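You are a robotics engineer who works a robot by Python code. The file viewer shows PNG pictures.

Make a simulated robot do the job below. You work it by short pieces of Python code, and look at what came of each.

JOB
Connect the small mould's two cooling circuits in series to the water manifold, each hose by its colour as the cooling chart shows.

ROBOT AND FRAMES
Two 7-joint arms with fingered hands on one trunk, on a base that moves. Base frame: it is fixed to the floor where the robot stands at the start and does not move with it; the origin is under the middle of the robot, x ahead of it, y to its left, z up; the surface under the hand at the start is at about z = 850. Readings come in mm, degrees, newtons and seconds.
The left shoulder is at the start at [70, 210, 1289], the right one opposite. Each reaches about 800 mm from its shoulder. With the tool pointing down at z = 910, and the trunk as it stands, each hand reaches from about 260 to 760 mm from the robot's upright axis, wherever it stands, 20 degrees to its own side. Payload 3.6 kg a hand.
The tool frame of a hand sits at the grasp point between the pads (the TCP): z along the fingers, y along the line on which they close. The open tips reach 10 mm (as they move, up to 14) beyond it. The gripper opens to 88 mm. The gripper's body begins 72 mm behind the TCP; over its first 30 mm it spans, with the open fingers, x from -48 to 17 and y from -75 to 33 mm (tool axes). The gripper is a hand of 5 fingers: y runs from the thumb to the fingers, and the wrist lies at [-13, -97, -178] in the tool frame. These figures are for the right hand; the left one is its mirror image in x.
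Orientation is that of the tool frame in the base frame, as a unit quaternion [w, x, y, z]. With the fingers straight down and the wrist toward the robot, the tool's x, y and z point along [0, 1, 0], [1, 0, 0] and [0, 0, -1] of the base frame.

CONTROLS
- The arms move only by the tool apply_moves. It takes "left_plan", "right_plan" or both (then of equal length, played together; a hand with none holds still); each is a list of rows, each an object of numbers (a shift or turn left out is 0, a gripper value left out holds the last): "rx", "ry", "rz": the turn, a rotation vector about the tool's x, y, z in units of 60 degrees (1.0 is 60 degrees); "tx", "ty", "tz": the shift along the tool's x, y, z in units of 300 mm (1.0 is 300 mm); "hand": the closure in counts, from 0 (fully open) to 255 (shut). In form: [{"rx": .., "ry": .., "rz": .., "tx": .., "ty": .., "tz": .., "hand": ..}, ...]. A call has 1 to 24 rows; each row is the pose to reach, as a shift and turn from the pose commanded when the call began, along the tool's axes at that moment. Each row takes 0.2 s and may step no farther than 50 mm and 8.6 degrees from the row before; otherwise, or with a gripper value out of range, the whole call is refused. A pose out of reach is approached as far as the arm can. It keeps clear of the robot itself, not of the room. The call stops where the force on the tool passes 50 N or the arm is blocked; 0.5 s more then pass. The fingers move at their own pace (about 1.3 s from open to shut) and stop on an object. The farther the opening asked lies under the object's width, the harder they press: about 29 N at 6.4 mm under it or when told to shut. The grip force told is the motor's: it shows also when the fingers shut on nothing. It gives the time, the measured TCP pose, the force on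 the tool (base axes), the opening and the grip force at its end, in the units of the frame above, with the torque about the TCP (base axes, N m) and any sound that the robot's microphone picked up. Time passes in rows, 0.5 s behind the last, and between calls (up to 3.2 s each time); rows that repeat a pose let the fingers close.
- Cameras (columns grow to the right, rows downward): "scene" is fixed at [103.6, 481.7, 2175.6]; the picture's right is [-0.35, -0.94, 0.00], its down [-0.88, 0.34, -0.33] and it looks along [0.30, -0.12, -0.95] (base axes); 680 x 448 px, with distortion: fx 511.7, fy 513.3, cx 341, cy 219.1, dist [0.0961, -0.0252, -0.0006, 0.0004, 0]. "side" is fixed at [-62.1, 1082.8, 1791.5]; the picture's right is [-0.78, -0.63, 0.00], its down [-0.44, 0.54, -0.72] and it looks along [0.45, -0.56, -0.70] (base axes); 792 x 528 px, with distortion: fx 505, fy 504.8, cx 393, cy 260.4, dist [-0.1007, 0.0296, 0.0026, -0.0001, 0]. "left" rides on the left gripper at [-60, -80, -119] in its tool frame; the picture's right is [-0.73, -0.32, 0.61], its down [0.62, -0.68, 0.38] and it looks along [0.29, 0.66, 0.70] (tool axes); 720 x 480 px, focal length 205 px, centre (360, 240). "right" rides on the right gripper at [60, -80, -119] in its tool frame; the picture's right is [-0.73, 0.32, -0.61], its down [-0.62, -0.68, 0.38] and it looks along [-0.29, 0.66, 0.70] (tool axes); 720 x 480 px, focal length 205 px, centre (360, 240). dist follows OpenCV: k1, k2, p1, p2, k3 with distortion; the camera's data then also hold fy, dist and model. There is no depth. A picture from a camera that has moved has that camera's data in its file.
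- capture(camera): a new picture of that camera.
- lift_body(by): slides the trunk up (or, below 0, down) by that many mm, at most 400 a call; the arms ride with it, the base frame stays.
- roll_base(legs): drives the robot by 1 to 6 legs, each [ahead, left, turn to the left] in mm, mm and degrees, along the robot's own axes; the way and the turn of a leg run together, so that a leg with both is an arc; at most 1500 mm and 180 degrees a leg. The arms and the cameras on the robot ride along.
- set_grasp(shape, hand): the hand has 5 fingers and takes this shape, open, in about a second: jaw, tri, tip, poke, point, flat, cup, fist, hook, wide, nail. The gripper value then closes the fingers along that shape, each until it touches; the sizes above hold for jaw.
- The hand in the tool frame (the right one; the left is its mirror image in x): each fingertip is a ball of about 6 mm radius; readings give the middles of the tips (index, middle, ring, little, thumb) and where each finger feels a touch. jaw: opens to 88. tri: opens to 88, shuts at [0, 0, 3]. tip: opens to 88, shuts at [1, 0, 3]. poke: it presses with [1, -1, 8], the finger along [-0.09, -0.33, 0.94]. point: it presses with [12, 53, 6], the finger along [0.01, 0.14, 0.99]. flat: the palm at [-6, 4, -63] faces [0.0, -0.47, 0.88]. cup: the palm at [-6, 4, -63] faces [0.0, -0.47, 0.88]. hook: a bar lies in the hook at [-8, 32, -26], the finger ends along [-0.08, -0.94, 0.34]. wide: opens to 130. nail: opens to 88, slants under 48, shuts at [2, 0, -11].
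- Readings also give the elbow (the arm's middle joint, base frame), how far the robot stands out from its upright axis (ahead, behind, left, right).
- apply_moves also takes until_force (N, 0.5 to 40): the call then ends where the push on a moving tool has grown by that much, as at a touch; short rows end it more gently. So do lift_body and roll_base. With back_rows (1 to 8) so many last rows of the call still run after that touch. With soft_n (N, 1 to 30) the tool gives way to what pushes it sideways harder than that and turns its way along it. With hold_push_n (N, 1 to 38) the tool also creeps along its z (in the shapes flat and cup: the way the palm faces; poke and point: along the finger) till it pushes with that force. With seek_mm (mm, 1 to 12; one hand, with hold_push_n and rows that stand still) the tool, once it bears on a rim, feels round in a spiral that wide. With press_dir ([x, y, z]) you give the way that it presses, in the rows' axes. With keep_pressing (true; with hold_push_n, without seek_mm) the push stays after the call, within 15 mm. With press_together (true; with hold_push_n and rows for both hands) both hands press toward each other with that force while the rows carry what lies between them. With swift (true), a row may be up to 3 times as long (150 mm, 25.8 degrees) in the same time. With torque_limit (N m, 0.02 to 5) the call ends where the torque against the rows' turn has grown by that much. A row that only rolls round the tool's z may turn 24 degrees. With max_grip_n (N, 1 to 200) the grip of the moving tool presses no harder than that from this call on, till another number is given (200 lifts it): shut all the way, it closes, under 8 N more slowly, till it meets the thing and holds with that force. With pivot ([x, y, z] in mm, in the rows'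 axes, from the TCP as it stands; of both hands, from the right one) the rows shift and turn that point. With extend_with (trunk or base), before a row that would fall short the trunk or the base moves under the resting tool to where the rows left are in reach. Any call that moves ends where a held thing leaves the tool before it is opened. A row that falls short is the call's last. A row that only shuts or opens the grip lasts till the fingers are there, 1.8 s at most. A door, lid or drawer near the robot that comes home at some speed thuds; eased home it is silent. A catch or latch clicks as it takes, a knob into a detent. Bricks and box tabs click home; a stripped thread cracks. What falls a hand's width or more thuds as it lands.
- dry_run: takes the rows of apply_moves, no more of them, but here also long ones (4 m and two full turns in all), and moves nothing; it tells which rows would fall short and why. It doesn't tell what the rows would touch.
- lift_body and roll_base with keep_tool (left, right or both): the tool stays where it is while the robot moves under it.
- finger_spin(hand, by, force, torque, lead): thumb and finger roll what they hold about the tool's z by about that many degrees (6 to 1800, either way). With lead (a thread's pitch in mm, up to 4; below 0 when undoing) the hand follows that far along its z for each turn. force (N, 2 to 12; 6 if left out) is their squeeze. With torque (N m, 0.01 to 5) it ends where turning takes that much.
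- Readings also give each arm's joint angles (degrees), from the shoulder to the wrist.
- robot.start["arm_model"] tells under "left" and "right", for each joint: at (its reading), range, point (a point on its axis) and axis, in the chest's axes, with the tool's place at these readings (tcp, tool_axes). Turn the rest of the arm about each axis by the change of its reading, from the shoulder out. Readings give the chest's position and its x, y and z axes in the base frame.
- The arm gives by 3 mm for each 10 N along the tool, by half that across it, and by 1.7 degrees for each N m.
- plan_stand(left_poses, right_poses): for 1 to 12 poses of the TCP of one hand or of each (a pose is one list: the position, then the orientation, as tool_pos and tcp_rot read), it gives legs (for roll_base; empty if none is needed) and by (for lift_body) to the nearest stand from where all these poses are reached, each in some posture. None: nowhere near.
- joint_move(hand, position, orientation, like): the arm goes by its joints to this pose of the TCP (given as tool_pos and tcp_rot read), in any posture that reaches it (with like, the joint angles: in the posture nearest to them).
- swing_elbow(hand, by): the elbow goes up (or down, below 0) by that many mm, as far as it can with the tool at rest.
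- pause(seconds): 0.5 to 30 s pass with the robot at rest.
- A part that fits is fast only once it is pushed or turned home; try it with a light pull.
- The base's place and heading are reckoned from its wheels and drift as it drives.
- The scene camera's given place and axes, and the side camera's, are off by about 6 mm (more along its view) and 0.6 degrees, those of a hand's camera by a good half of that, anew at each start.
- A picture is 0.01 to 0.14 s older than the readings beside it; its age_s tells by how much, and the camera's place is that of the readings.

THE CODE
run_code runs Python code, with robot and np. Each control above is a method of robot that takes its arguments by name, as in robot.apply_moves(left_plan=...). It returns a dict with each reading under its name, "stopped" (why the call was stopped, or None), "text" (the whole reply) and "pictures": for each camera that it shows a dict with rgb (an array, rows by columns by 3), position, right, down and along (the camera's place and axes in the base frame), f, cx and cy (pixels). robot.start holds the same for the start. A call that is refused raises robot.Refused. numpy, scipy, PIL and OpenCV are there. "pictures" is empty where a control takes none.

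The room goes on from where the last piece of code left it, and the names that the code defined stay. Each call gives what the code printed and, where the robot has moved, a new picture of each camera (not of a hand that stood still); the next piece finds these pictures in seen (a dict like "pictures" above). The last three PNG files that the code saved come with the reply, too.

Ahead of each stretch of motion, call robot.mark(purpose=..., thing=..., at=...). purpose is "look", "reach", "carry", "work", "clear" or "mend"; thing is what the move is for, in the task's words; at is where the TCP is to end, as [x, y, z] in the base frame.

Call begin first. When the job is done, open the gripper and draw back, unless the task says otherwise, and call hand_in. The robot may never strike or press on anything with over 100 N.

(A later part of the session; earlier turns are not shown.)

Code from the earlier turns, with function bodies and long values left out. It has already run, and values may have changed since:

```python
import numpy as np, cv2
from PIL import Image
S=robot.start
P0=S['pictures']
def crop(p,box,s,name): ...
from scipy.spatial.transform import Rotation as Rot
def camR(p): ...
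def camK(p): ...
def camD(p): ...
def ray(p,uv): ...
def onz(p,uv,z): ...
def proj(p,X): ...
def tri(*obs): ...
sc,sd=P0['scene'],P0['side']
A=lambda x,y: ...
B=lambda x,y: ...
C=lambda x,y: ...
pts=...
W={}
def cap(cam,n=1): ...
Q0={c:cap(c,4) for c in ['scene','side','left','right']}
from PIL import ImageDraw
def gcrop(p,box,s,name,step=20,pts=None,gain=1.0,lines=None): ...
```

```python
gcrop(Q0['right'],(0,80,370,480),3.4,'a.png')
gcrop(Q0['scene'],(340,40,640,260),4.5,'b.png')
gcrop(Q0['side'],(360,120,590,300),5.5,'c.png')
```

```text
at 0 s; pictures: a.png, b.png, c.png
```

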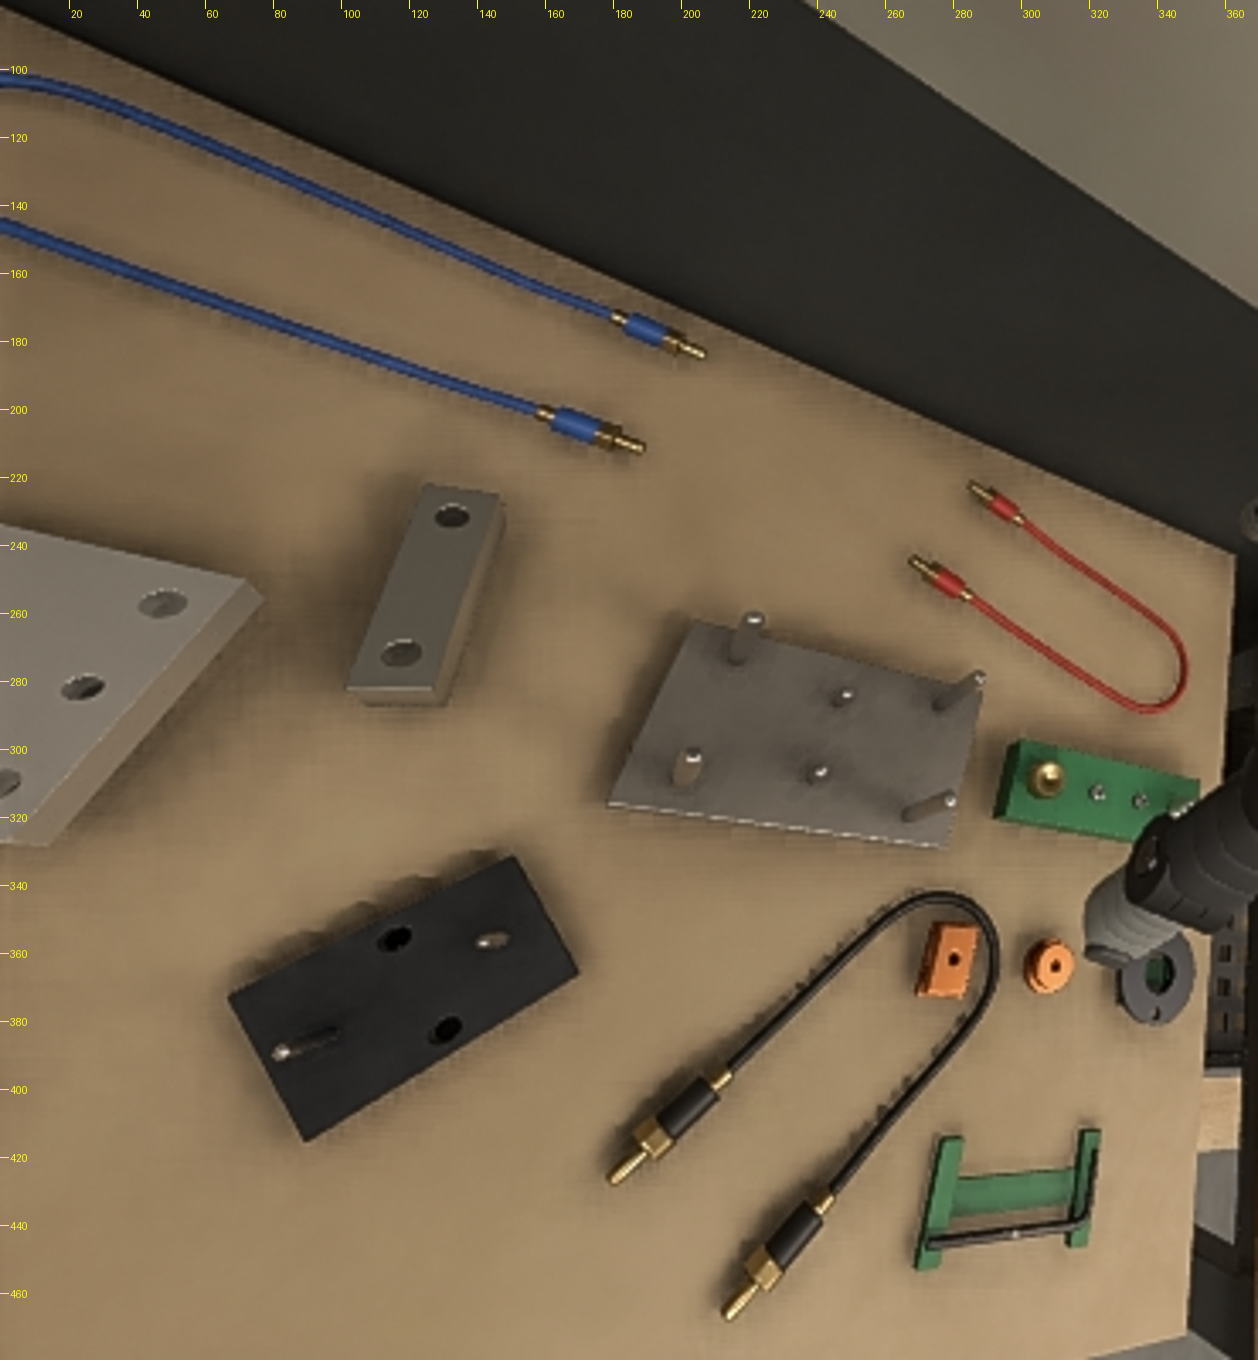

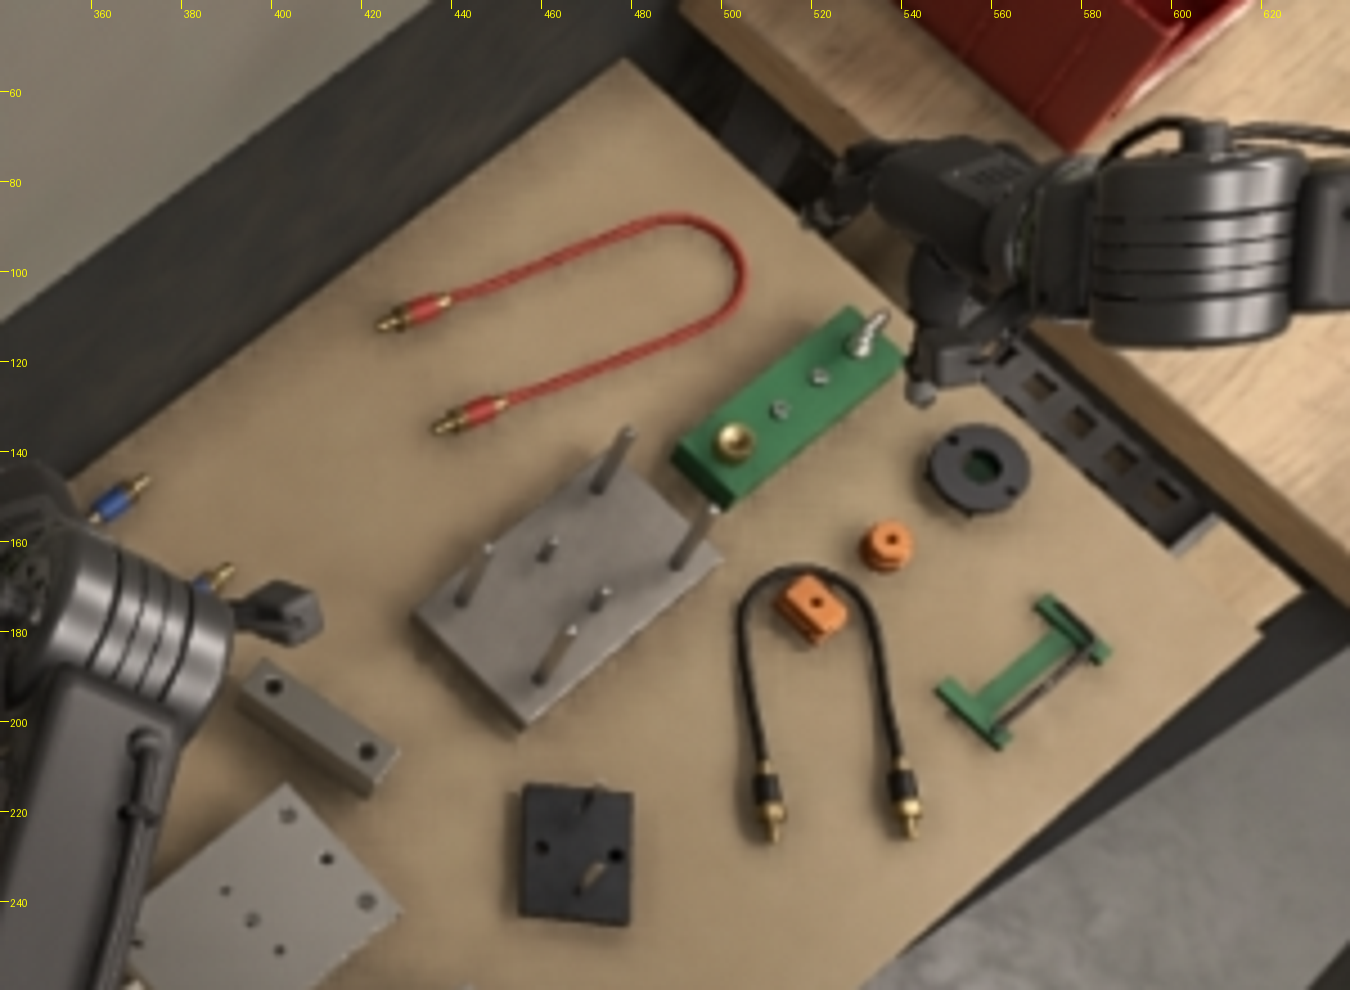

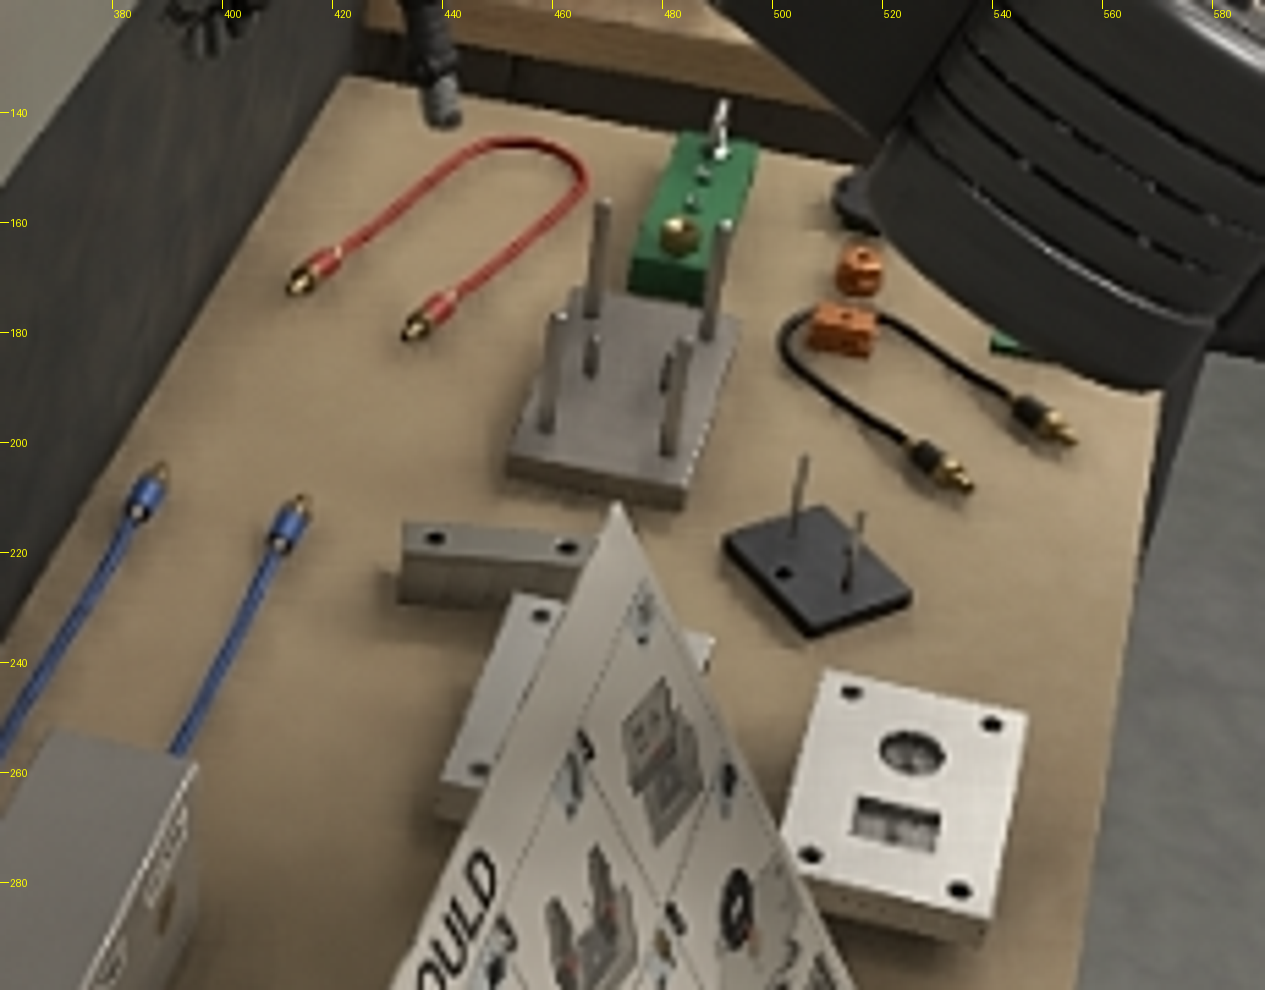

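```python
from scipy.optimize import least_squares
def U(x0,y0,s): return lambda x,y:(x0+(x+.5)/s-.5,y0+(y+.5)/s-.5)
Sa=U(180,190,4);Db=U(330,190,4);Lc=U(340,40,3);Ra=U(0,80,3.4);Sb=U(340,40,4.5);Dc=U(360,120,5.5)
OBS={}
def ob(name,cam,uv): OBS.setdefault(name,{})[cam]=uv
for k,(a,b) in pts.items(): ob(k,'scene',A(*a)); ob(k,'side',B(*b))
for k,v in {'hole_br':(621,443),'hole_fr':(699,651),'hole_bl':(381,772),'p4':(843,671),'p3':(768,772),'m1':(1011,449),'m2':(1102,329),'man_fr':(1120,259),'man_br':(1021,156),'man_fl':(912,531),'bar1':(1062,643),'bar2':(1131,514),'chart_br':(694,180),'chart_bl':(315,706),'mtop_fr':(783,657),'mtop_br':(641,362)}.items(): ob(k,'left',C(*v))
for k,v in dict(ha=(896,124),hb=(930,163),hc=(966,201),hd=(840,191),he=(864,217),hf=(888,244),hg=(831,313),hh=(763,237),c1=(1059,303),c2=(1133,385),c3=(923,419),c4=(998,503),sign_tr=(762,268),sign_br=(886,564),sign_bl=(335,1010)).items(): ob(k,'scene',Sa(*v))
for k,v in dict(ha=(513,168),hh=(468,280),c1=(739,223),c2=(841,246),c3=(709,342),c4=(818,367),sign_tr=(569,86),sign_br=(760,478),sign_bl=(577,1110),b21=(436,111),b22=(533,118),k1=(689,136)).items(): ob(k,'side',Db(*v))
for k,v in dict(b21=(601,644),b22=(759,680),ha=(688,773),hb=(773,816),hc=(873,866),hd=(645,872),he=(701,906),hf=(763,944),hg=(712,1056),hh=(557,940),c3=(1002,1268),pin1=(825,427),pin2=(1046,461),pin3=(966,240),sp1=(897,399),sp2=(1028,415),tab_br=(692,82),
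   rA_t=(562,344),rA_f=(618,296),rB_t=(662,382),rB_f=(727,332),bA_t=(407,522),bA_f=(376,565),bB_t=(507,558),bB_f=(473,606),bA_s=(387,549),bB_s=(484,589),rA_s=(600,311),rB_s=(708,347)).items(): ob(k,'left',Lc(*v))
for k,v in dict(b21=(452,516),b22=(401,653),ha=(162,603),hb=(83,687),k1=(394,938),k2=(445,1029),pin1=(754,620),pin2=(693,757),pin3=(979,678),pin4=(950,800),sp1=(846,694),sp2=(821,772),tab_br=(1236,555),or1=(954,959),or2=(1055,966),g1=(1097,792),g2=(1141,801),
   rA_t=(969,484),rA_f=(1018,519),rB_t=(910,560),rB_f=(965,595),bA_t=(706,355),bA_f=(618,318),bB_t=(645,448),bB_f=(545,413),bA_s=(645,329),bB_s=(576,424),rA_s=(1003,507),rB_s=(949,583),
   kA_t=(611,1182),kA_f=(721,1078),kA_s=(688,1108),kB_t=(726,1316),kB_f=(823,1202),kB_s=(795,1234),tab_fr=(1187,1334)).items(): ob(k,'right',Ra(*v))
for k,v in dict(b21=(274,686),b22=(367,751),k1=(542,847),k2=(616,855),pin1=(489,549),pin2=(572,630),pin3=(629,432),pin4=(714,510),sp1=(551,541),sp2=(605,591),tab_br=(625,58),or1=(816,602),or2=(892,539),g1=(781,409),g2=(820,376),
   rA_t=(377,327),rA_f=(444,301),rB_t=(433,431),rB_f=(500,404),bA_t=(149,478),bB_t=(234,567),bA_s=(115,502),rA_s=(424,309),rB_s=(480,412),
   kA_t=(775,841),kA_f=(765,768),kA_s=(768,787),kB_t=(912,837),kB_f=(901,764),kB_s=(904,783),tab_fr=(1264,634)).items(): ob(k,'scene',Sb(*v))
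for k,v in dict(pin1=(560,316),pin2=(685,341),pin3=(603,203),pin4=(725,225),tab_br=(345,75),or1=(846,315),or2=(863,252),rA_t=(291,291),rB_t=(406,337),rA_s=(323,265),rB_s=(438,309),bA_s=(147,493),bB_s=(290,523),kA_t=(972,489),kB_t=(1076,441),kA_s=(927,458),kB_s=(1031,413),tab_fr=(1161,393)).items(): ob(k,'side',Dc(*v))
def adj(p,x):
    q=dict(p); R=camR(p)@Rot.from_rotvec(x[3:]).as_matrix().T
    q['right'],q['down'],q['along']=R; q['position']=np.array(p['position'],float)+x[:3]; return q
cams=['scene','side','left','right']
names=[k for k in OBS if len(OBS[k])>1]
X0=np.array([tri(*[(Q0[c],uv) for c,uv in OBS[k].items()])[0] for k in names])
sig={'scene':(5,.45),'side':(5,.45),'left':(2.5,.25),'right':(2.5,.25)}
def res(x):
    r=[];X=x[24:].reshape(-1,3)
    for i,c in enumerate(cams):
        xi=x[6*i:6*i+6]; q=adj(Q0[c],xi)
        idx=[j for j,k in enumerate(names) if c in OBS[k]]
        r.append(((proj(q,X[idx])-np.array([OBS[names[j]][c] for j in idx]))/0.4).ravel())
        r.append(xi[:3]/sig[c][0]); r.append(np.degrees(xi[3:])/sig[c][1])
    return np.concatenate(r)
sol=least_squares(res,np.r_[np.zeros(24),X0.ravel()],loss='soft_l1',x_scale='jac')
CX={c:sol.x[6*i:6*i+6] for i,c in enumerate(cams)}
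for c in cams: print(c,CX[c][:3],np.round(np.degrees(CX[c][3:]),2).tolist())
QA={c:adj(Q0[c],CX[c]) for c in cams}
W=dict(zip(names,sol.x[24:].reshape(-1,3)))
d=W['hole_bl']-W['hole_br']+W['hole_fl']-W['hole_fr']+W['chart_bl']-W['chart_br']
th=np.arctan2(-d[0],d[1]); print('yaw',np.degrees(th))
nv=np.array([np.cos(th),np.sin(th),0]);uv_=np.array([-np.sin(th),np.cos(th),0]);kz=np.array([0,0,1.])
TB=np.array([nv,uv_,kz])
for k in names:
    e=max(np.linalg.norm(proj(QA[c],W[k])[0]-OBS[k][c]) for c in OBS[k])
    print(k,W[k],TB@W[k],len(OBS[k]),round(e,1))
```

```text
scene [ 0.3 -5.8  0.4] [-0.19, 0.26, 0.41]
side [ 1.9  1.7 -4. ] [-0.16, -0.09, -0.31]
left [1.1 2.4 0.6] [-0.12, -0.2, -0.02]
right [-2.  -1.4  0.1] [0.62, 0.13, 0.17]
yaw 18.250554167425108
hole_bl [ 431.5  909.8 1005.9] [ 694.7  728.9 1005.9] 3 0.3
hole_fl [ 337.1  876.5 1005.2] [ 594.7  726.9 1005.2] 2 0.2
hole_br [ 511.6  683.9 1005.6] [ 700.1  489.3 1005.6] 3 0.3
hole_fr [ 417.3  650.4 1005.4] [ 600.   487.  1005.4] 3 0.2
p1 [317.1 854.7 901.8] [568.8 712.4 901.8] 2 0.0
p2 [339.4 789.  905.2] [569.4 643.  905.2] 2 0.4
p3 [364.  722.1 903.1] [571.8 571.8 903.1] 3 0.3
p4 [387.8 656.2 903.2] [573.8 501.7 903.2] 3 0.2
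m1 [438.4 514.7 903.2] [577.5 351.5 903.2] 3 0.7
m2 [465.2 439.9 901.7] [579.6 272.1 901.7] 3 0.4
mtop_fl [303.4 895.6 997.9] [568.6 755.5 997.9] 2 0.4
mtop_bl [ 443.5  945.2 1003.4] [ 717.3  758.8 1003.4] 2 0.0
mtop_br [ 543.9  663.1 1002.8] [ 724.2  459.4 1002.8] 3 0.2
mtop_fr [403.5 613.2 994.2] [575.2 456.  994.2] 3 2.3
man_fl [424.5 556.7 949.2] [577.5 395.7 949.2] 3 0.5
man_fr [479.7 397.3 950.9] [580.  227.1 950.9] 3 0.5
man_bl [487.3 579.4 949. ] [644.2 397.6 949. ] 2 0.0
man_br [545.2 420.4 945.7] [649.4 228.5 945.7] 3 0.5
bar1 [364.6 535.  887.7] [513.8 393.9 887.7] 3 0.3
bar2 [396.2 474.5 887.2] [524.9 326.5 887.2] 3 0.1
sign_tl [ 216.2  717.9 1116.4] [ 430.2  614.  1116.4] 2 0.2
chart_tl [ 469.1  896.3 1290.8] [ 726.2  704.3 1290.8] 2 0.2
chart_tr [ 609.8  499.5 1288.9] [ 735.5  283.4 1288.9] 2 0.5
chart_bl [ 467.4  894.9 1052.9] [ 724.1  703.5 1052.9] 3 0.5
chart_br [ 578.4  524.1 1080.8] [ 713.5  316.6 1080.8] 3 12.3
ha [449.1 164.8 894.5] [478.1  15.9 894.5] 4 0.2
hb [417.  153.4 893.4] [444.1  15.1 893.4] 3 0.3
hc [384.7 142.8 896.6] [410.   15.1 896.6] 2 0.1
hd [419.4 216.5 895. ] [466.1  74.2 895. ] 2 0.2
he [397.4 208.7 896.6] [442.8  73.8 896.6] 2 0.2
hf [375.4 200.9 896.4] [419.4  73.3 896.4] 2 0.2
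hg [346.7 252.7 893.7] [408.3 131.4 893.7] 2 0.0
hh [409.9 274.6 894.2] [475.3 132.5 894.2] 3 0.6
c1 [303.2 112.5 889.9] [323.2  11.9 889.9] 2 0.0
c2 [238.9  91.1 891. ] [255.4  11.7 891. ] 2 0.1
c3 [265.4 223.1 888.7] [322.  128.8 888.7] 3 0.6
c4 [200.2 200.4 891.1] [252.9 127.7 891.1] 2 0.1
sign_tr [ 339.4  316.  1113.5] [ 421.3  193.8 1113.5] 2 0.9
sign_br [192.9 275.3 859.7] [269.4 201.  859.7] 2 0.3
sign_bl [ 71.5 674.7 856.8] [279.2 618.4 856.8] 2 0.0
b21 [529.8 139.7 886.8] [546.9 -33.3 886.8] 4 0.1
b22 [472.2 103.2 886.7] [480.8 -49.8 886.7] 4 0.1
k1 [387.3  23.1 862.6] [375.1 -99.3 862.6] 3 0.1
pin1 [547.4   3.7 942.8] [ 521.1 -167.9  942.8] 4 0.3
pin2 [483.7 -19.8 942.9] [ 453.2 -170.3  942.9] 4 0.2
pin3 [ 587.  -103.8  944.6] [ 525.  -282.4  944.6] 4 0.4
sp1 [555.8 -53.6 893.7] [ 511.1 -224.9  893.7] 3 0.5
sp2 [515.1 -69.8 892.4] [ 467.3 -227.6  892.4] 3 0.2
tab_br [ 877.6 -258.8  852.7] [ 752.4 -520.6  852.7] 4 0.6
rA_t [744.7 -24.3 859.6] [ 699.6 -256.3  859.6] 4 0.4
rA_f [744.  -69.7 864.8] [ 684.7 -299.2  864.8] 3 0.4
rB_t [664.6 -29.1 859.6] [ 622.1 -235.8  859.6] 4 0.3
rB_f [664.4 -73.6 864.8] [ 607.9 -277.9  864.8] 3 0.1
bA_t [698.4 153.4 858. ] [711.3 -73.  858. ] 3 0.5
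bA_f [680.4 196.4 862.2] [707.6 -26.6 862.2] 2 0.1
bB_t [622.7 126.9 858.5] [631.1 -74.5 858.5] 3 0.7
bB_f [604.9 169.3 863.3] [627.5 -28.6 863.3] 2 0.2
bA_s [684.3 181.8 865.6] [706.9 -41.7 865.6] 4 0.7
bB_s [609.5 155.7 865.4] [627.6 -43.1 865.4] 3 0.2
rA_s [744.3 -55.5 863.4] [ 689.5 -285.8  863.4] 4 0.3
rB_s [664.2 -60.  864.2] [ 612.  -265.   864.2] 4 0.3
k2 [368.2 -16.3 860.1] [ 344.6 -130.8  860.1] 2 0.1
pin4 [ 523.5 -127.9  944.6] [ 457.1 -285.4  944.6] 3 0.0
or1 [ 471.5 -194.7  871.2] [ 386.8 -332.6  871.2] 3 0.3
or2 [ 491.9 -252.6  876.6] [ 388.1 -394.   876.6] 3 0.4
g1 [ 587.6 -219.1  896.4] [ 489.4 -392.1  896.4] 2 0.1
g2 [ 600.9 -253.2  892.7] [ 491.4 -428.6  892.7] 2 0.0
kA_t [ 344.2 -109.5  858. ] [ 292.6 -211.8  858. ] 3 0.3
kA_f [ 387.6 -124.   857.8] [ 329.3 -239.1  857.8] 2 0.0
kA_s [ 374.5 -118.5  860.3] [ 318.5 -229.8  860.3] 3 0.6
kB_t [ 319.1 -185.   858.4] [ 245.1 -275.6  858.4] 3 0.6
kB_f [ 362.1 -199.4  858.5] [ 281.5 -302.7  858.5] 2 0.3
kB_s [ 349.4 -194.3  859.6] [ 271.  -294.   859.6] 3 0.5
tab_fr [ 388.9 -589.9  636.3] [ 184.6 -682.   636.3] 3 24.1
at 0 s; pictures: none, as the robot has not moved
```

```python
del OBS['chart_br']['left']; del OBS['tab_fr']; del OBS['mtop_fr']
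names=[k for k in OBS if len(OBS[k])>1]
X0=np.array([tri(*[(Q0[c],uv) for c,uv in OBS[k].items()])[0] for k in names])
sol=least_squares(res,np.r_[np.zeros(24),X0.ravel()],loss='soft_l1',x_scale='jac')
CX={c:sol.x[6*i:6*i+6] for i,c in enumerate(cams)}
for c in cams: print(c,CX[c][:3],np.round(np.degrees(CX[c][3:]),2).tolist())
QA={c:adj(Q0[c],CX[c]) for c in cams}
W=dict(zip(names,sol.x[24:].reshape(-1,3)))
d=W['hole_bl']-W['hole_br']+W['hole_fl']-W['hole_fr']+W['chart_bl']-W['chart_br']+W['p1']-W['m2']
th=np.arctan2(-d[0],d[1]); print('yaw',np.degrees(th))
nv=np.array([np.cos(th),np.sin(th),0]);uv_=np.array([-np.sin(th),np.cos(th),0])
TB=np.array([nv,uv_,kz])
for k in names:
    print(k,W[k],TB@W[k])
def ortho(p,z,a0=100,a1=800,b0=-600,b1=850,s=1.0):
    bb,aa=np.meshgrid(np.arange(b1,b0,-1/s),np.arange(a1,a0,-1/s))
    X=np.stack([aa,bb,np.full_like(aa,z)],-1).reshape(-1,3)@TB
    Xc=(X-p['position'])@camR(p).T; x=Xc[:,:2]/Xc[:,2:]
    r2=(x**2).sum(1,keepdims=True);D=camD(p)
    xd=x*(1+D[0]*r2+D[1]*r2**2); uv=xd*[p['f'],p.get('fy',p['f'])]+[p['cx'],p['cy']]
    uv[Xc[:,2]<10]=-99
    im=cv2.remap(p['rgb'],uv.reshape(aa.shape+(2,)).astype(np.float32),None,cv2.INTER_CUBIC)
    im=Image.fromarray(im);d=ImageDraw.Draw(im)
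    for b in range((b0//100+1)*100,b1,100): d.line([((b1-b)*s,0),((b1-b)*s,10)],fill='yellow'); d.text(((b1-b)*s+2,10),str(b),fill='yellow')
    for a in range((a0//100+1)*100,a1,100): d.line([(0,(a1-a)*s),(10,(a1-a)*s)],fill='yellow'); d.text((12,(a1-a)*s-5),str(a),fill='yellow')
    return im
ortho(QA['scene'],853).save('a.png'); ortho(QA['side'],853).save('b.png')
```

```text
scene [-1.  -9.5  1.9] [-0.1, 0.22, 0.44]
side [ 1.4  1.5 -2.7] [-0.16, -0.05, -0.28]
left [ 1.   0.6 -0.2] [-0.13, -0.25, -0.01]
right [-1.2  0.2  0.4] [0.19, 0.2, 0.05]
yaw 19.598401021816358
hole_bl [ 431.9  909.4 1004.4] [ 711.9  711.8 1004.4]
hole_fl [ 337.2  876.  1004.1] [ 611.4  712.1 1004.1]
hole_br [ 512.2  682.9 1004.3] [ 711.5  471.5 1004.3]
hole_fr [ 417.6  649.1 1004.1] [ 611.2  471.5 1004.1]
p1 [317.  854.1 900.5] [585.2 698.3 900.5]
p2 [339.4 788.2 903.8] [584.2 628.7 903.8]
p3 [364.2 721.1 901.4] [585.  557.2 901.4]
p4 [388.1 655.  901.5] [585.3 486.9 901.5]
m1 [438.8 513.2 901.7] [585.5 336.2 901.7]
m2 [465.7 438.3 900.3] [585.7 256.7 900.3]
mtop_fl [303.3 895.  996.8] [585.9 741.4 996.8]
mtop_bl [ 443.8  944.9 1002.3] [ 735.1  741.3 1002.3]
mtop_br [ 544.5  662.  1001.4] [ 735.   441.  1001.4]
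man_fl [424.8 555.2 947.8] [586.4 380.6 947.8]
man_fr [480.2 395.5 949.6] [585.  211.6 949.6]
man_bl [487.8 578.1 947.5] [653.5 380.9 947.5]
man_br [545.8 418.8 944.3] [654.6 211.4 944.3]
bar1 [364.9 533.5 886.1] [522.7 380.2 886.1]
bar2 [396.6 472.9 885.7] [532.2 312.5 885.7]
sign_tl [ 216.1  716.6 1115.4] [ 443.9  602.6 1115.4]
chart_tl [ 469.6  895.7 1290.2] [ 742.9  686.3 1290.2]
chart_tr [ 610.8  497.6 1288.1] [ 742.3  263.9 1288.1]
chart_bl [ 467.8  894.3 1051.6] [ 740.7  685.6 1051.6]
chart_br [ 608.6  499.2 1048.8] [ 740.8  266.2 1048.8]
ha [449.6 162.8 893.4] [478.1   2.5 893.4]
hb [417.5 151.4 892.5] [444.1   2.6 892.5]
hc [385.  140.6 895.2] [409.9   3.3 895.2]
hd [419.8 214.5 893.9] [467.4  61.2 893.9]
he [397.8 206.7 895.4] [444.1  61.3 895.4]
hf [375.7 198.9 895.1] [420.7  61.4 895.1]
hg [346.9 250.7 892.3] [410.9 119.8 892.3]
hh [410.2 272.7 892.9] [477.9 119.3 892.9]
c1 [303.4 110.3 888.7] [322.8   2.1 888.7]
c2 [238.9  88.8 890. ] [254.8   3.5 890. ]
c3 [265.7 221.1 887.3] [324.4 119.2 887.3]
c4 [200.  198.3 890. ] [255.  119.7 890. ]
sign_tr [ 339.5  313.7 1112.7] [ 425.1  181.7 1112.7]
sign_br [192.7 273.2 858.4] [273.2 192.8 858.4]
sign_bl [ 70.9 673.5 855.3] [292.7 610.7 855.3]
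b21 [530.4 137.6 885.6] [545.8 -48.2 885.6]
b22 [472.7 101.2 885.8] [479.2 -63.2 885.8]
k1 [387.6  21.2 861.9] [ 372.2 -110.   861.9]
pin1 [547.8   2.  942.4] [ 516.7 -181.9  942.4]
pin2 [484.  -21.4 942.7] [ 448.8 -182.5  942.7]
pin3 [ 587.5 -105.8  944. ] [ 518.  -296.7  944. ]
sp1 [556.3 -55.6 893. ] [ 505.4 -239.   893. ]
sp2 [515.6 -71.9 891.6] [ 461.6 -240.6  891.6]
tab_br [ 879.7 -262.6  850.5] [ 740.7 -542.4  850.5]
rA_t [746.  -26.9 857.8] [ 693.8 -275.5  857.8]
rA_f [745.3 -72.5 863. ] [ 677.8 -318.3  863. ]
rB_t [665.6 -31.6 858.1] [ 616.4 -253.   858.1]
rB_f [665.4 -76.1 863.3] [ 601.3 -294.9  863.3]
bA_t [699.7 151.2 855.6] [709.9 -92.3 855.6]
bA_f [681.6 194.3 859.6] [707.3 -45.6 859.6]
bB_t [623.6 124.7 856.7] [629.3 -91.7 856.7]
bB_f [605.8 167.2 861.3] [626.8 -45.7 861.3]
bA_s [685.5 179.6 863.6] [706.  -60.7 863.6]
bB_s [610.4 153.5 863.7] [626.5 -60.1 863.7]
rA_s [745.6 -58.1 861.7] [ 682.9 -304.8  861.7]
rB_s [665.1 -62.5 862.7] [ 605.6 -282.   862.7]
k2 [368.4 -18.2 859.9] [ 340.9 -140.7  859.9]
pin4 [ 523.9 -129.8  944.1] [ 450.  -298.   944.1]
or1 [ 471.8 -197.3  870.1] [ 378.3 -344.1  870.1]
or2 [ 492.4 -255.7  875.2] [ 378.1 -406.   875.2]
g1 [ 589.8 -223.6  891.4] [ 480.6 -408.5  891.4]
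g2 [ 605.  -260.5  883.1] [ 482.6 -448.4  883.1]
kA_t [ 344.1 -111.5  857.6] [ 286.8 -220.5  857.6]
kA_f [ 387.6 -126.   857.8] [ 322.9 -248.7  857.8]
kA_s [ 374.4 -120.6  859.7] [ 312.3 -239.2  859.7]
kB_t [ 318.8 -187.1  858.2] [ 237.6 -283.2  858.2]
kB_f [ 361.9 -201.4  859. ] [ 273.4 -311.1  859. ]
kB_s [ 349.1 -196.5  859.2] [ 263.  -302.2  859.2]
at 0 s; pictures: a.png, b.png
```

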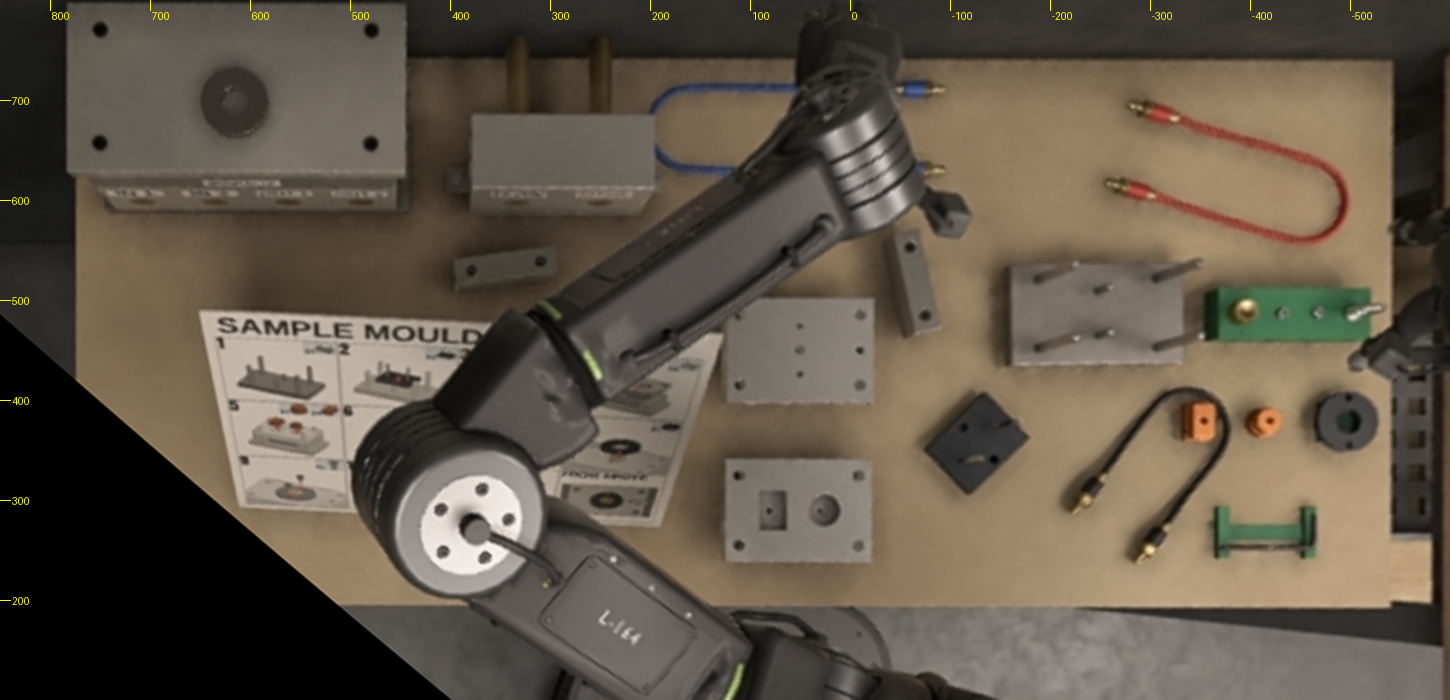

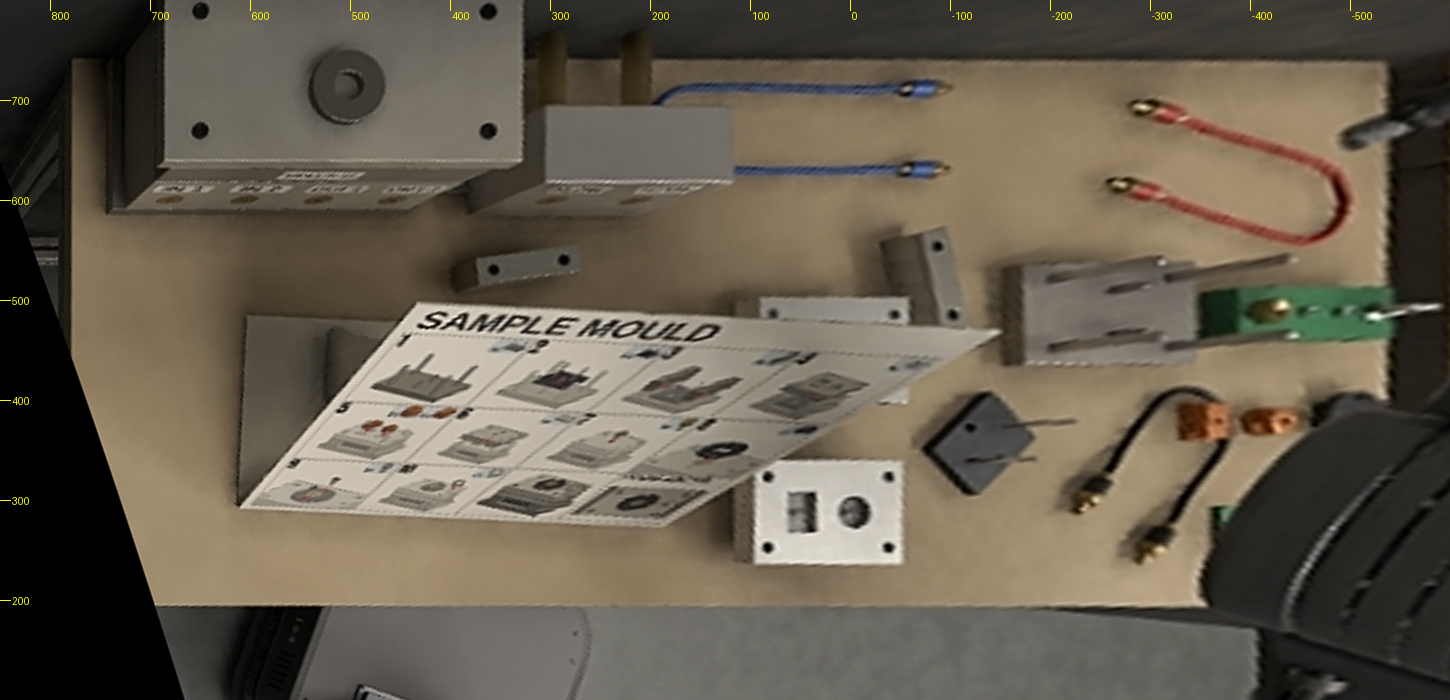

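```python
AM=S['arm_model']
def Rq(q): return Rot.from_quat([q[1],q[2],q[3],q[0]]).as_matrix()
def qR(R):
    q=Rot.from_matrix(R).as_quat(); return [float(q[3]),float(q[0]),float(q[1]),float(q[2])]
def rodr(a,t):
    K=np.array([[0,-a[2],a[1]],[a[2],0,-a[0]],[-a[1],a[0],0]]); return np.eye(3)+np.sin(t)*K+(1-np.cos(t))*K@K
MOD={h:dict(at=np.array(AM[h]['at']),pt=np.array(AM[h]['point']),ax=np.array([np.array(a)/np.linalg.norm(a) for a in AM[h]['axis']]),tcp=np.array(AM[h]['tcp']),R=np.array(AM[h]['tool_axes']).T,rg=np.array(AM[h]['range'])) for h in AM}
for h in MOD:
    u,s,vt=np.linalg.svd(MOD[h]['R']); MOD[h]['R']=u@vt
def fk(h,q):
    m=MOD[h];R=np.eye(3);t=np.zeros(3);P=[];Ax=[]
    for i in range(7):
        P.append(R@m['pt'][i]+t);Ax.append(R@m['ax'][i])
        Ri=rodr(m['ax'][i],np.radians(q[i]-m['at'][i])); ti=m['pt'][i]-Ri@m['pt'][i]
        t=R@ti+t;R=R@Ri
    return R@m['tcp']+t,R@m['R'],np.array(P),np.array(Ax)
def chest(r): return np.array(r['chest position']),np.array(r['chest axes']).T
cp,cR=chest(S)
allp=[]
for h in ['left','right']:
    p,R,P,Ax=fk(h,S[h+'_joint angles']); print(h,cR@p+cp); print((P-p)@R); print(Ax@R); allp+=list(P@cR.T+cp)+[cR@p+cp]
    print(np.linalg.norm(P[3]-P[1]),np.linalg.norm(P[5]-P[3]))
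gcrop(QA['side'],(370,0,792,260),3.4,'a.png',pts=proj(QA['side'],allp),gain=1.6)
gcrop(QA['scene'],(280,30,680,448),3,'b.png',pts=proj(QA['scene'],allp),gain=1.6)
gcrop(QA['side'],(180,330,700,528),2.8,'c.png',gain=1.8)
```

```text
left [ 476.6  317.6 1256.4]
[[-174.3 -407.2  -33.5]
 [-106.4 -407.2  -33.4]
 [ -24.4 -398.3  -74.4]
 [ 161.  -349.1 -175.2]
 [ 127.4 -258.  -185.5]
 [  12.6  -96.9 -177.8]
 [  12.6  -63.8 -133.9]]
[[-1.  -0.  -0. ]
 [-0.   1.   0.2]
 [-0.9 -0.1  0.4]
 [ 0.4  0.3  0.9]
 [ 0.6 -0.8 -0. ]
 [-0.7 -0.5  0.4]
 [-0.  -0.6 -0.8]]
308.1265528562432 292.7148103873043
right [ 498.2 -105.3 1223.4]
[[ -35.9 -428.7  -66.2]
 [-103.9 -428.7  -66.2]
 [-163.1 -370.2 -105.2]
 [-280.  -213.7 -199. ]
 [-199.2 -158.9 -200.6]
 [ -12.6  -96.9 -177.8]
 [ -12.5  -63.7 -133.8]]
[[-1.  -0.   0. ]
 [-0.   0.6  0.8]
 [-0.6  0.6 -0.4]
 [ 0.2 -0.4 -0.9]
 [ 0.9  0.3  0.1]
 [-0.2  0.8 -0.6]
 [ 0.   0.6  0.8]]
308.03671633718625 292.609381257676
at 0 s; pictures: a.png, b.png, c.png
```

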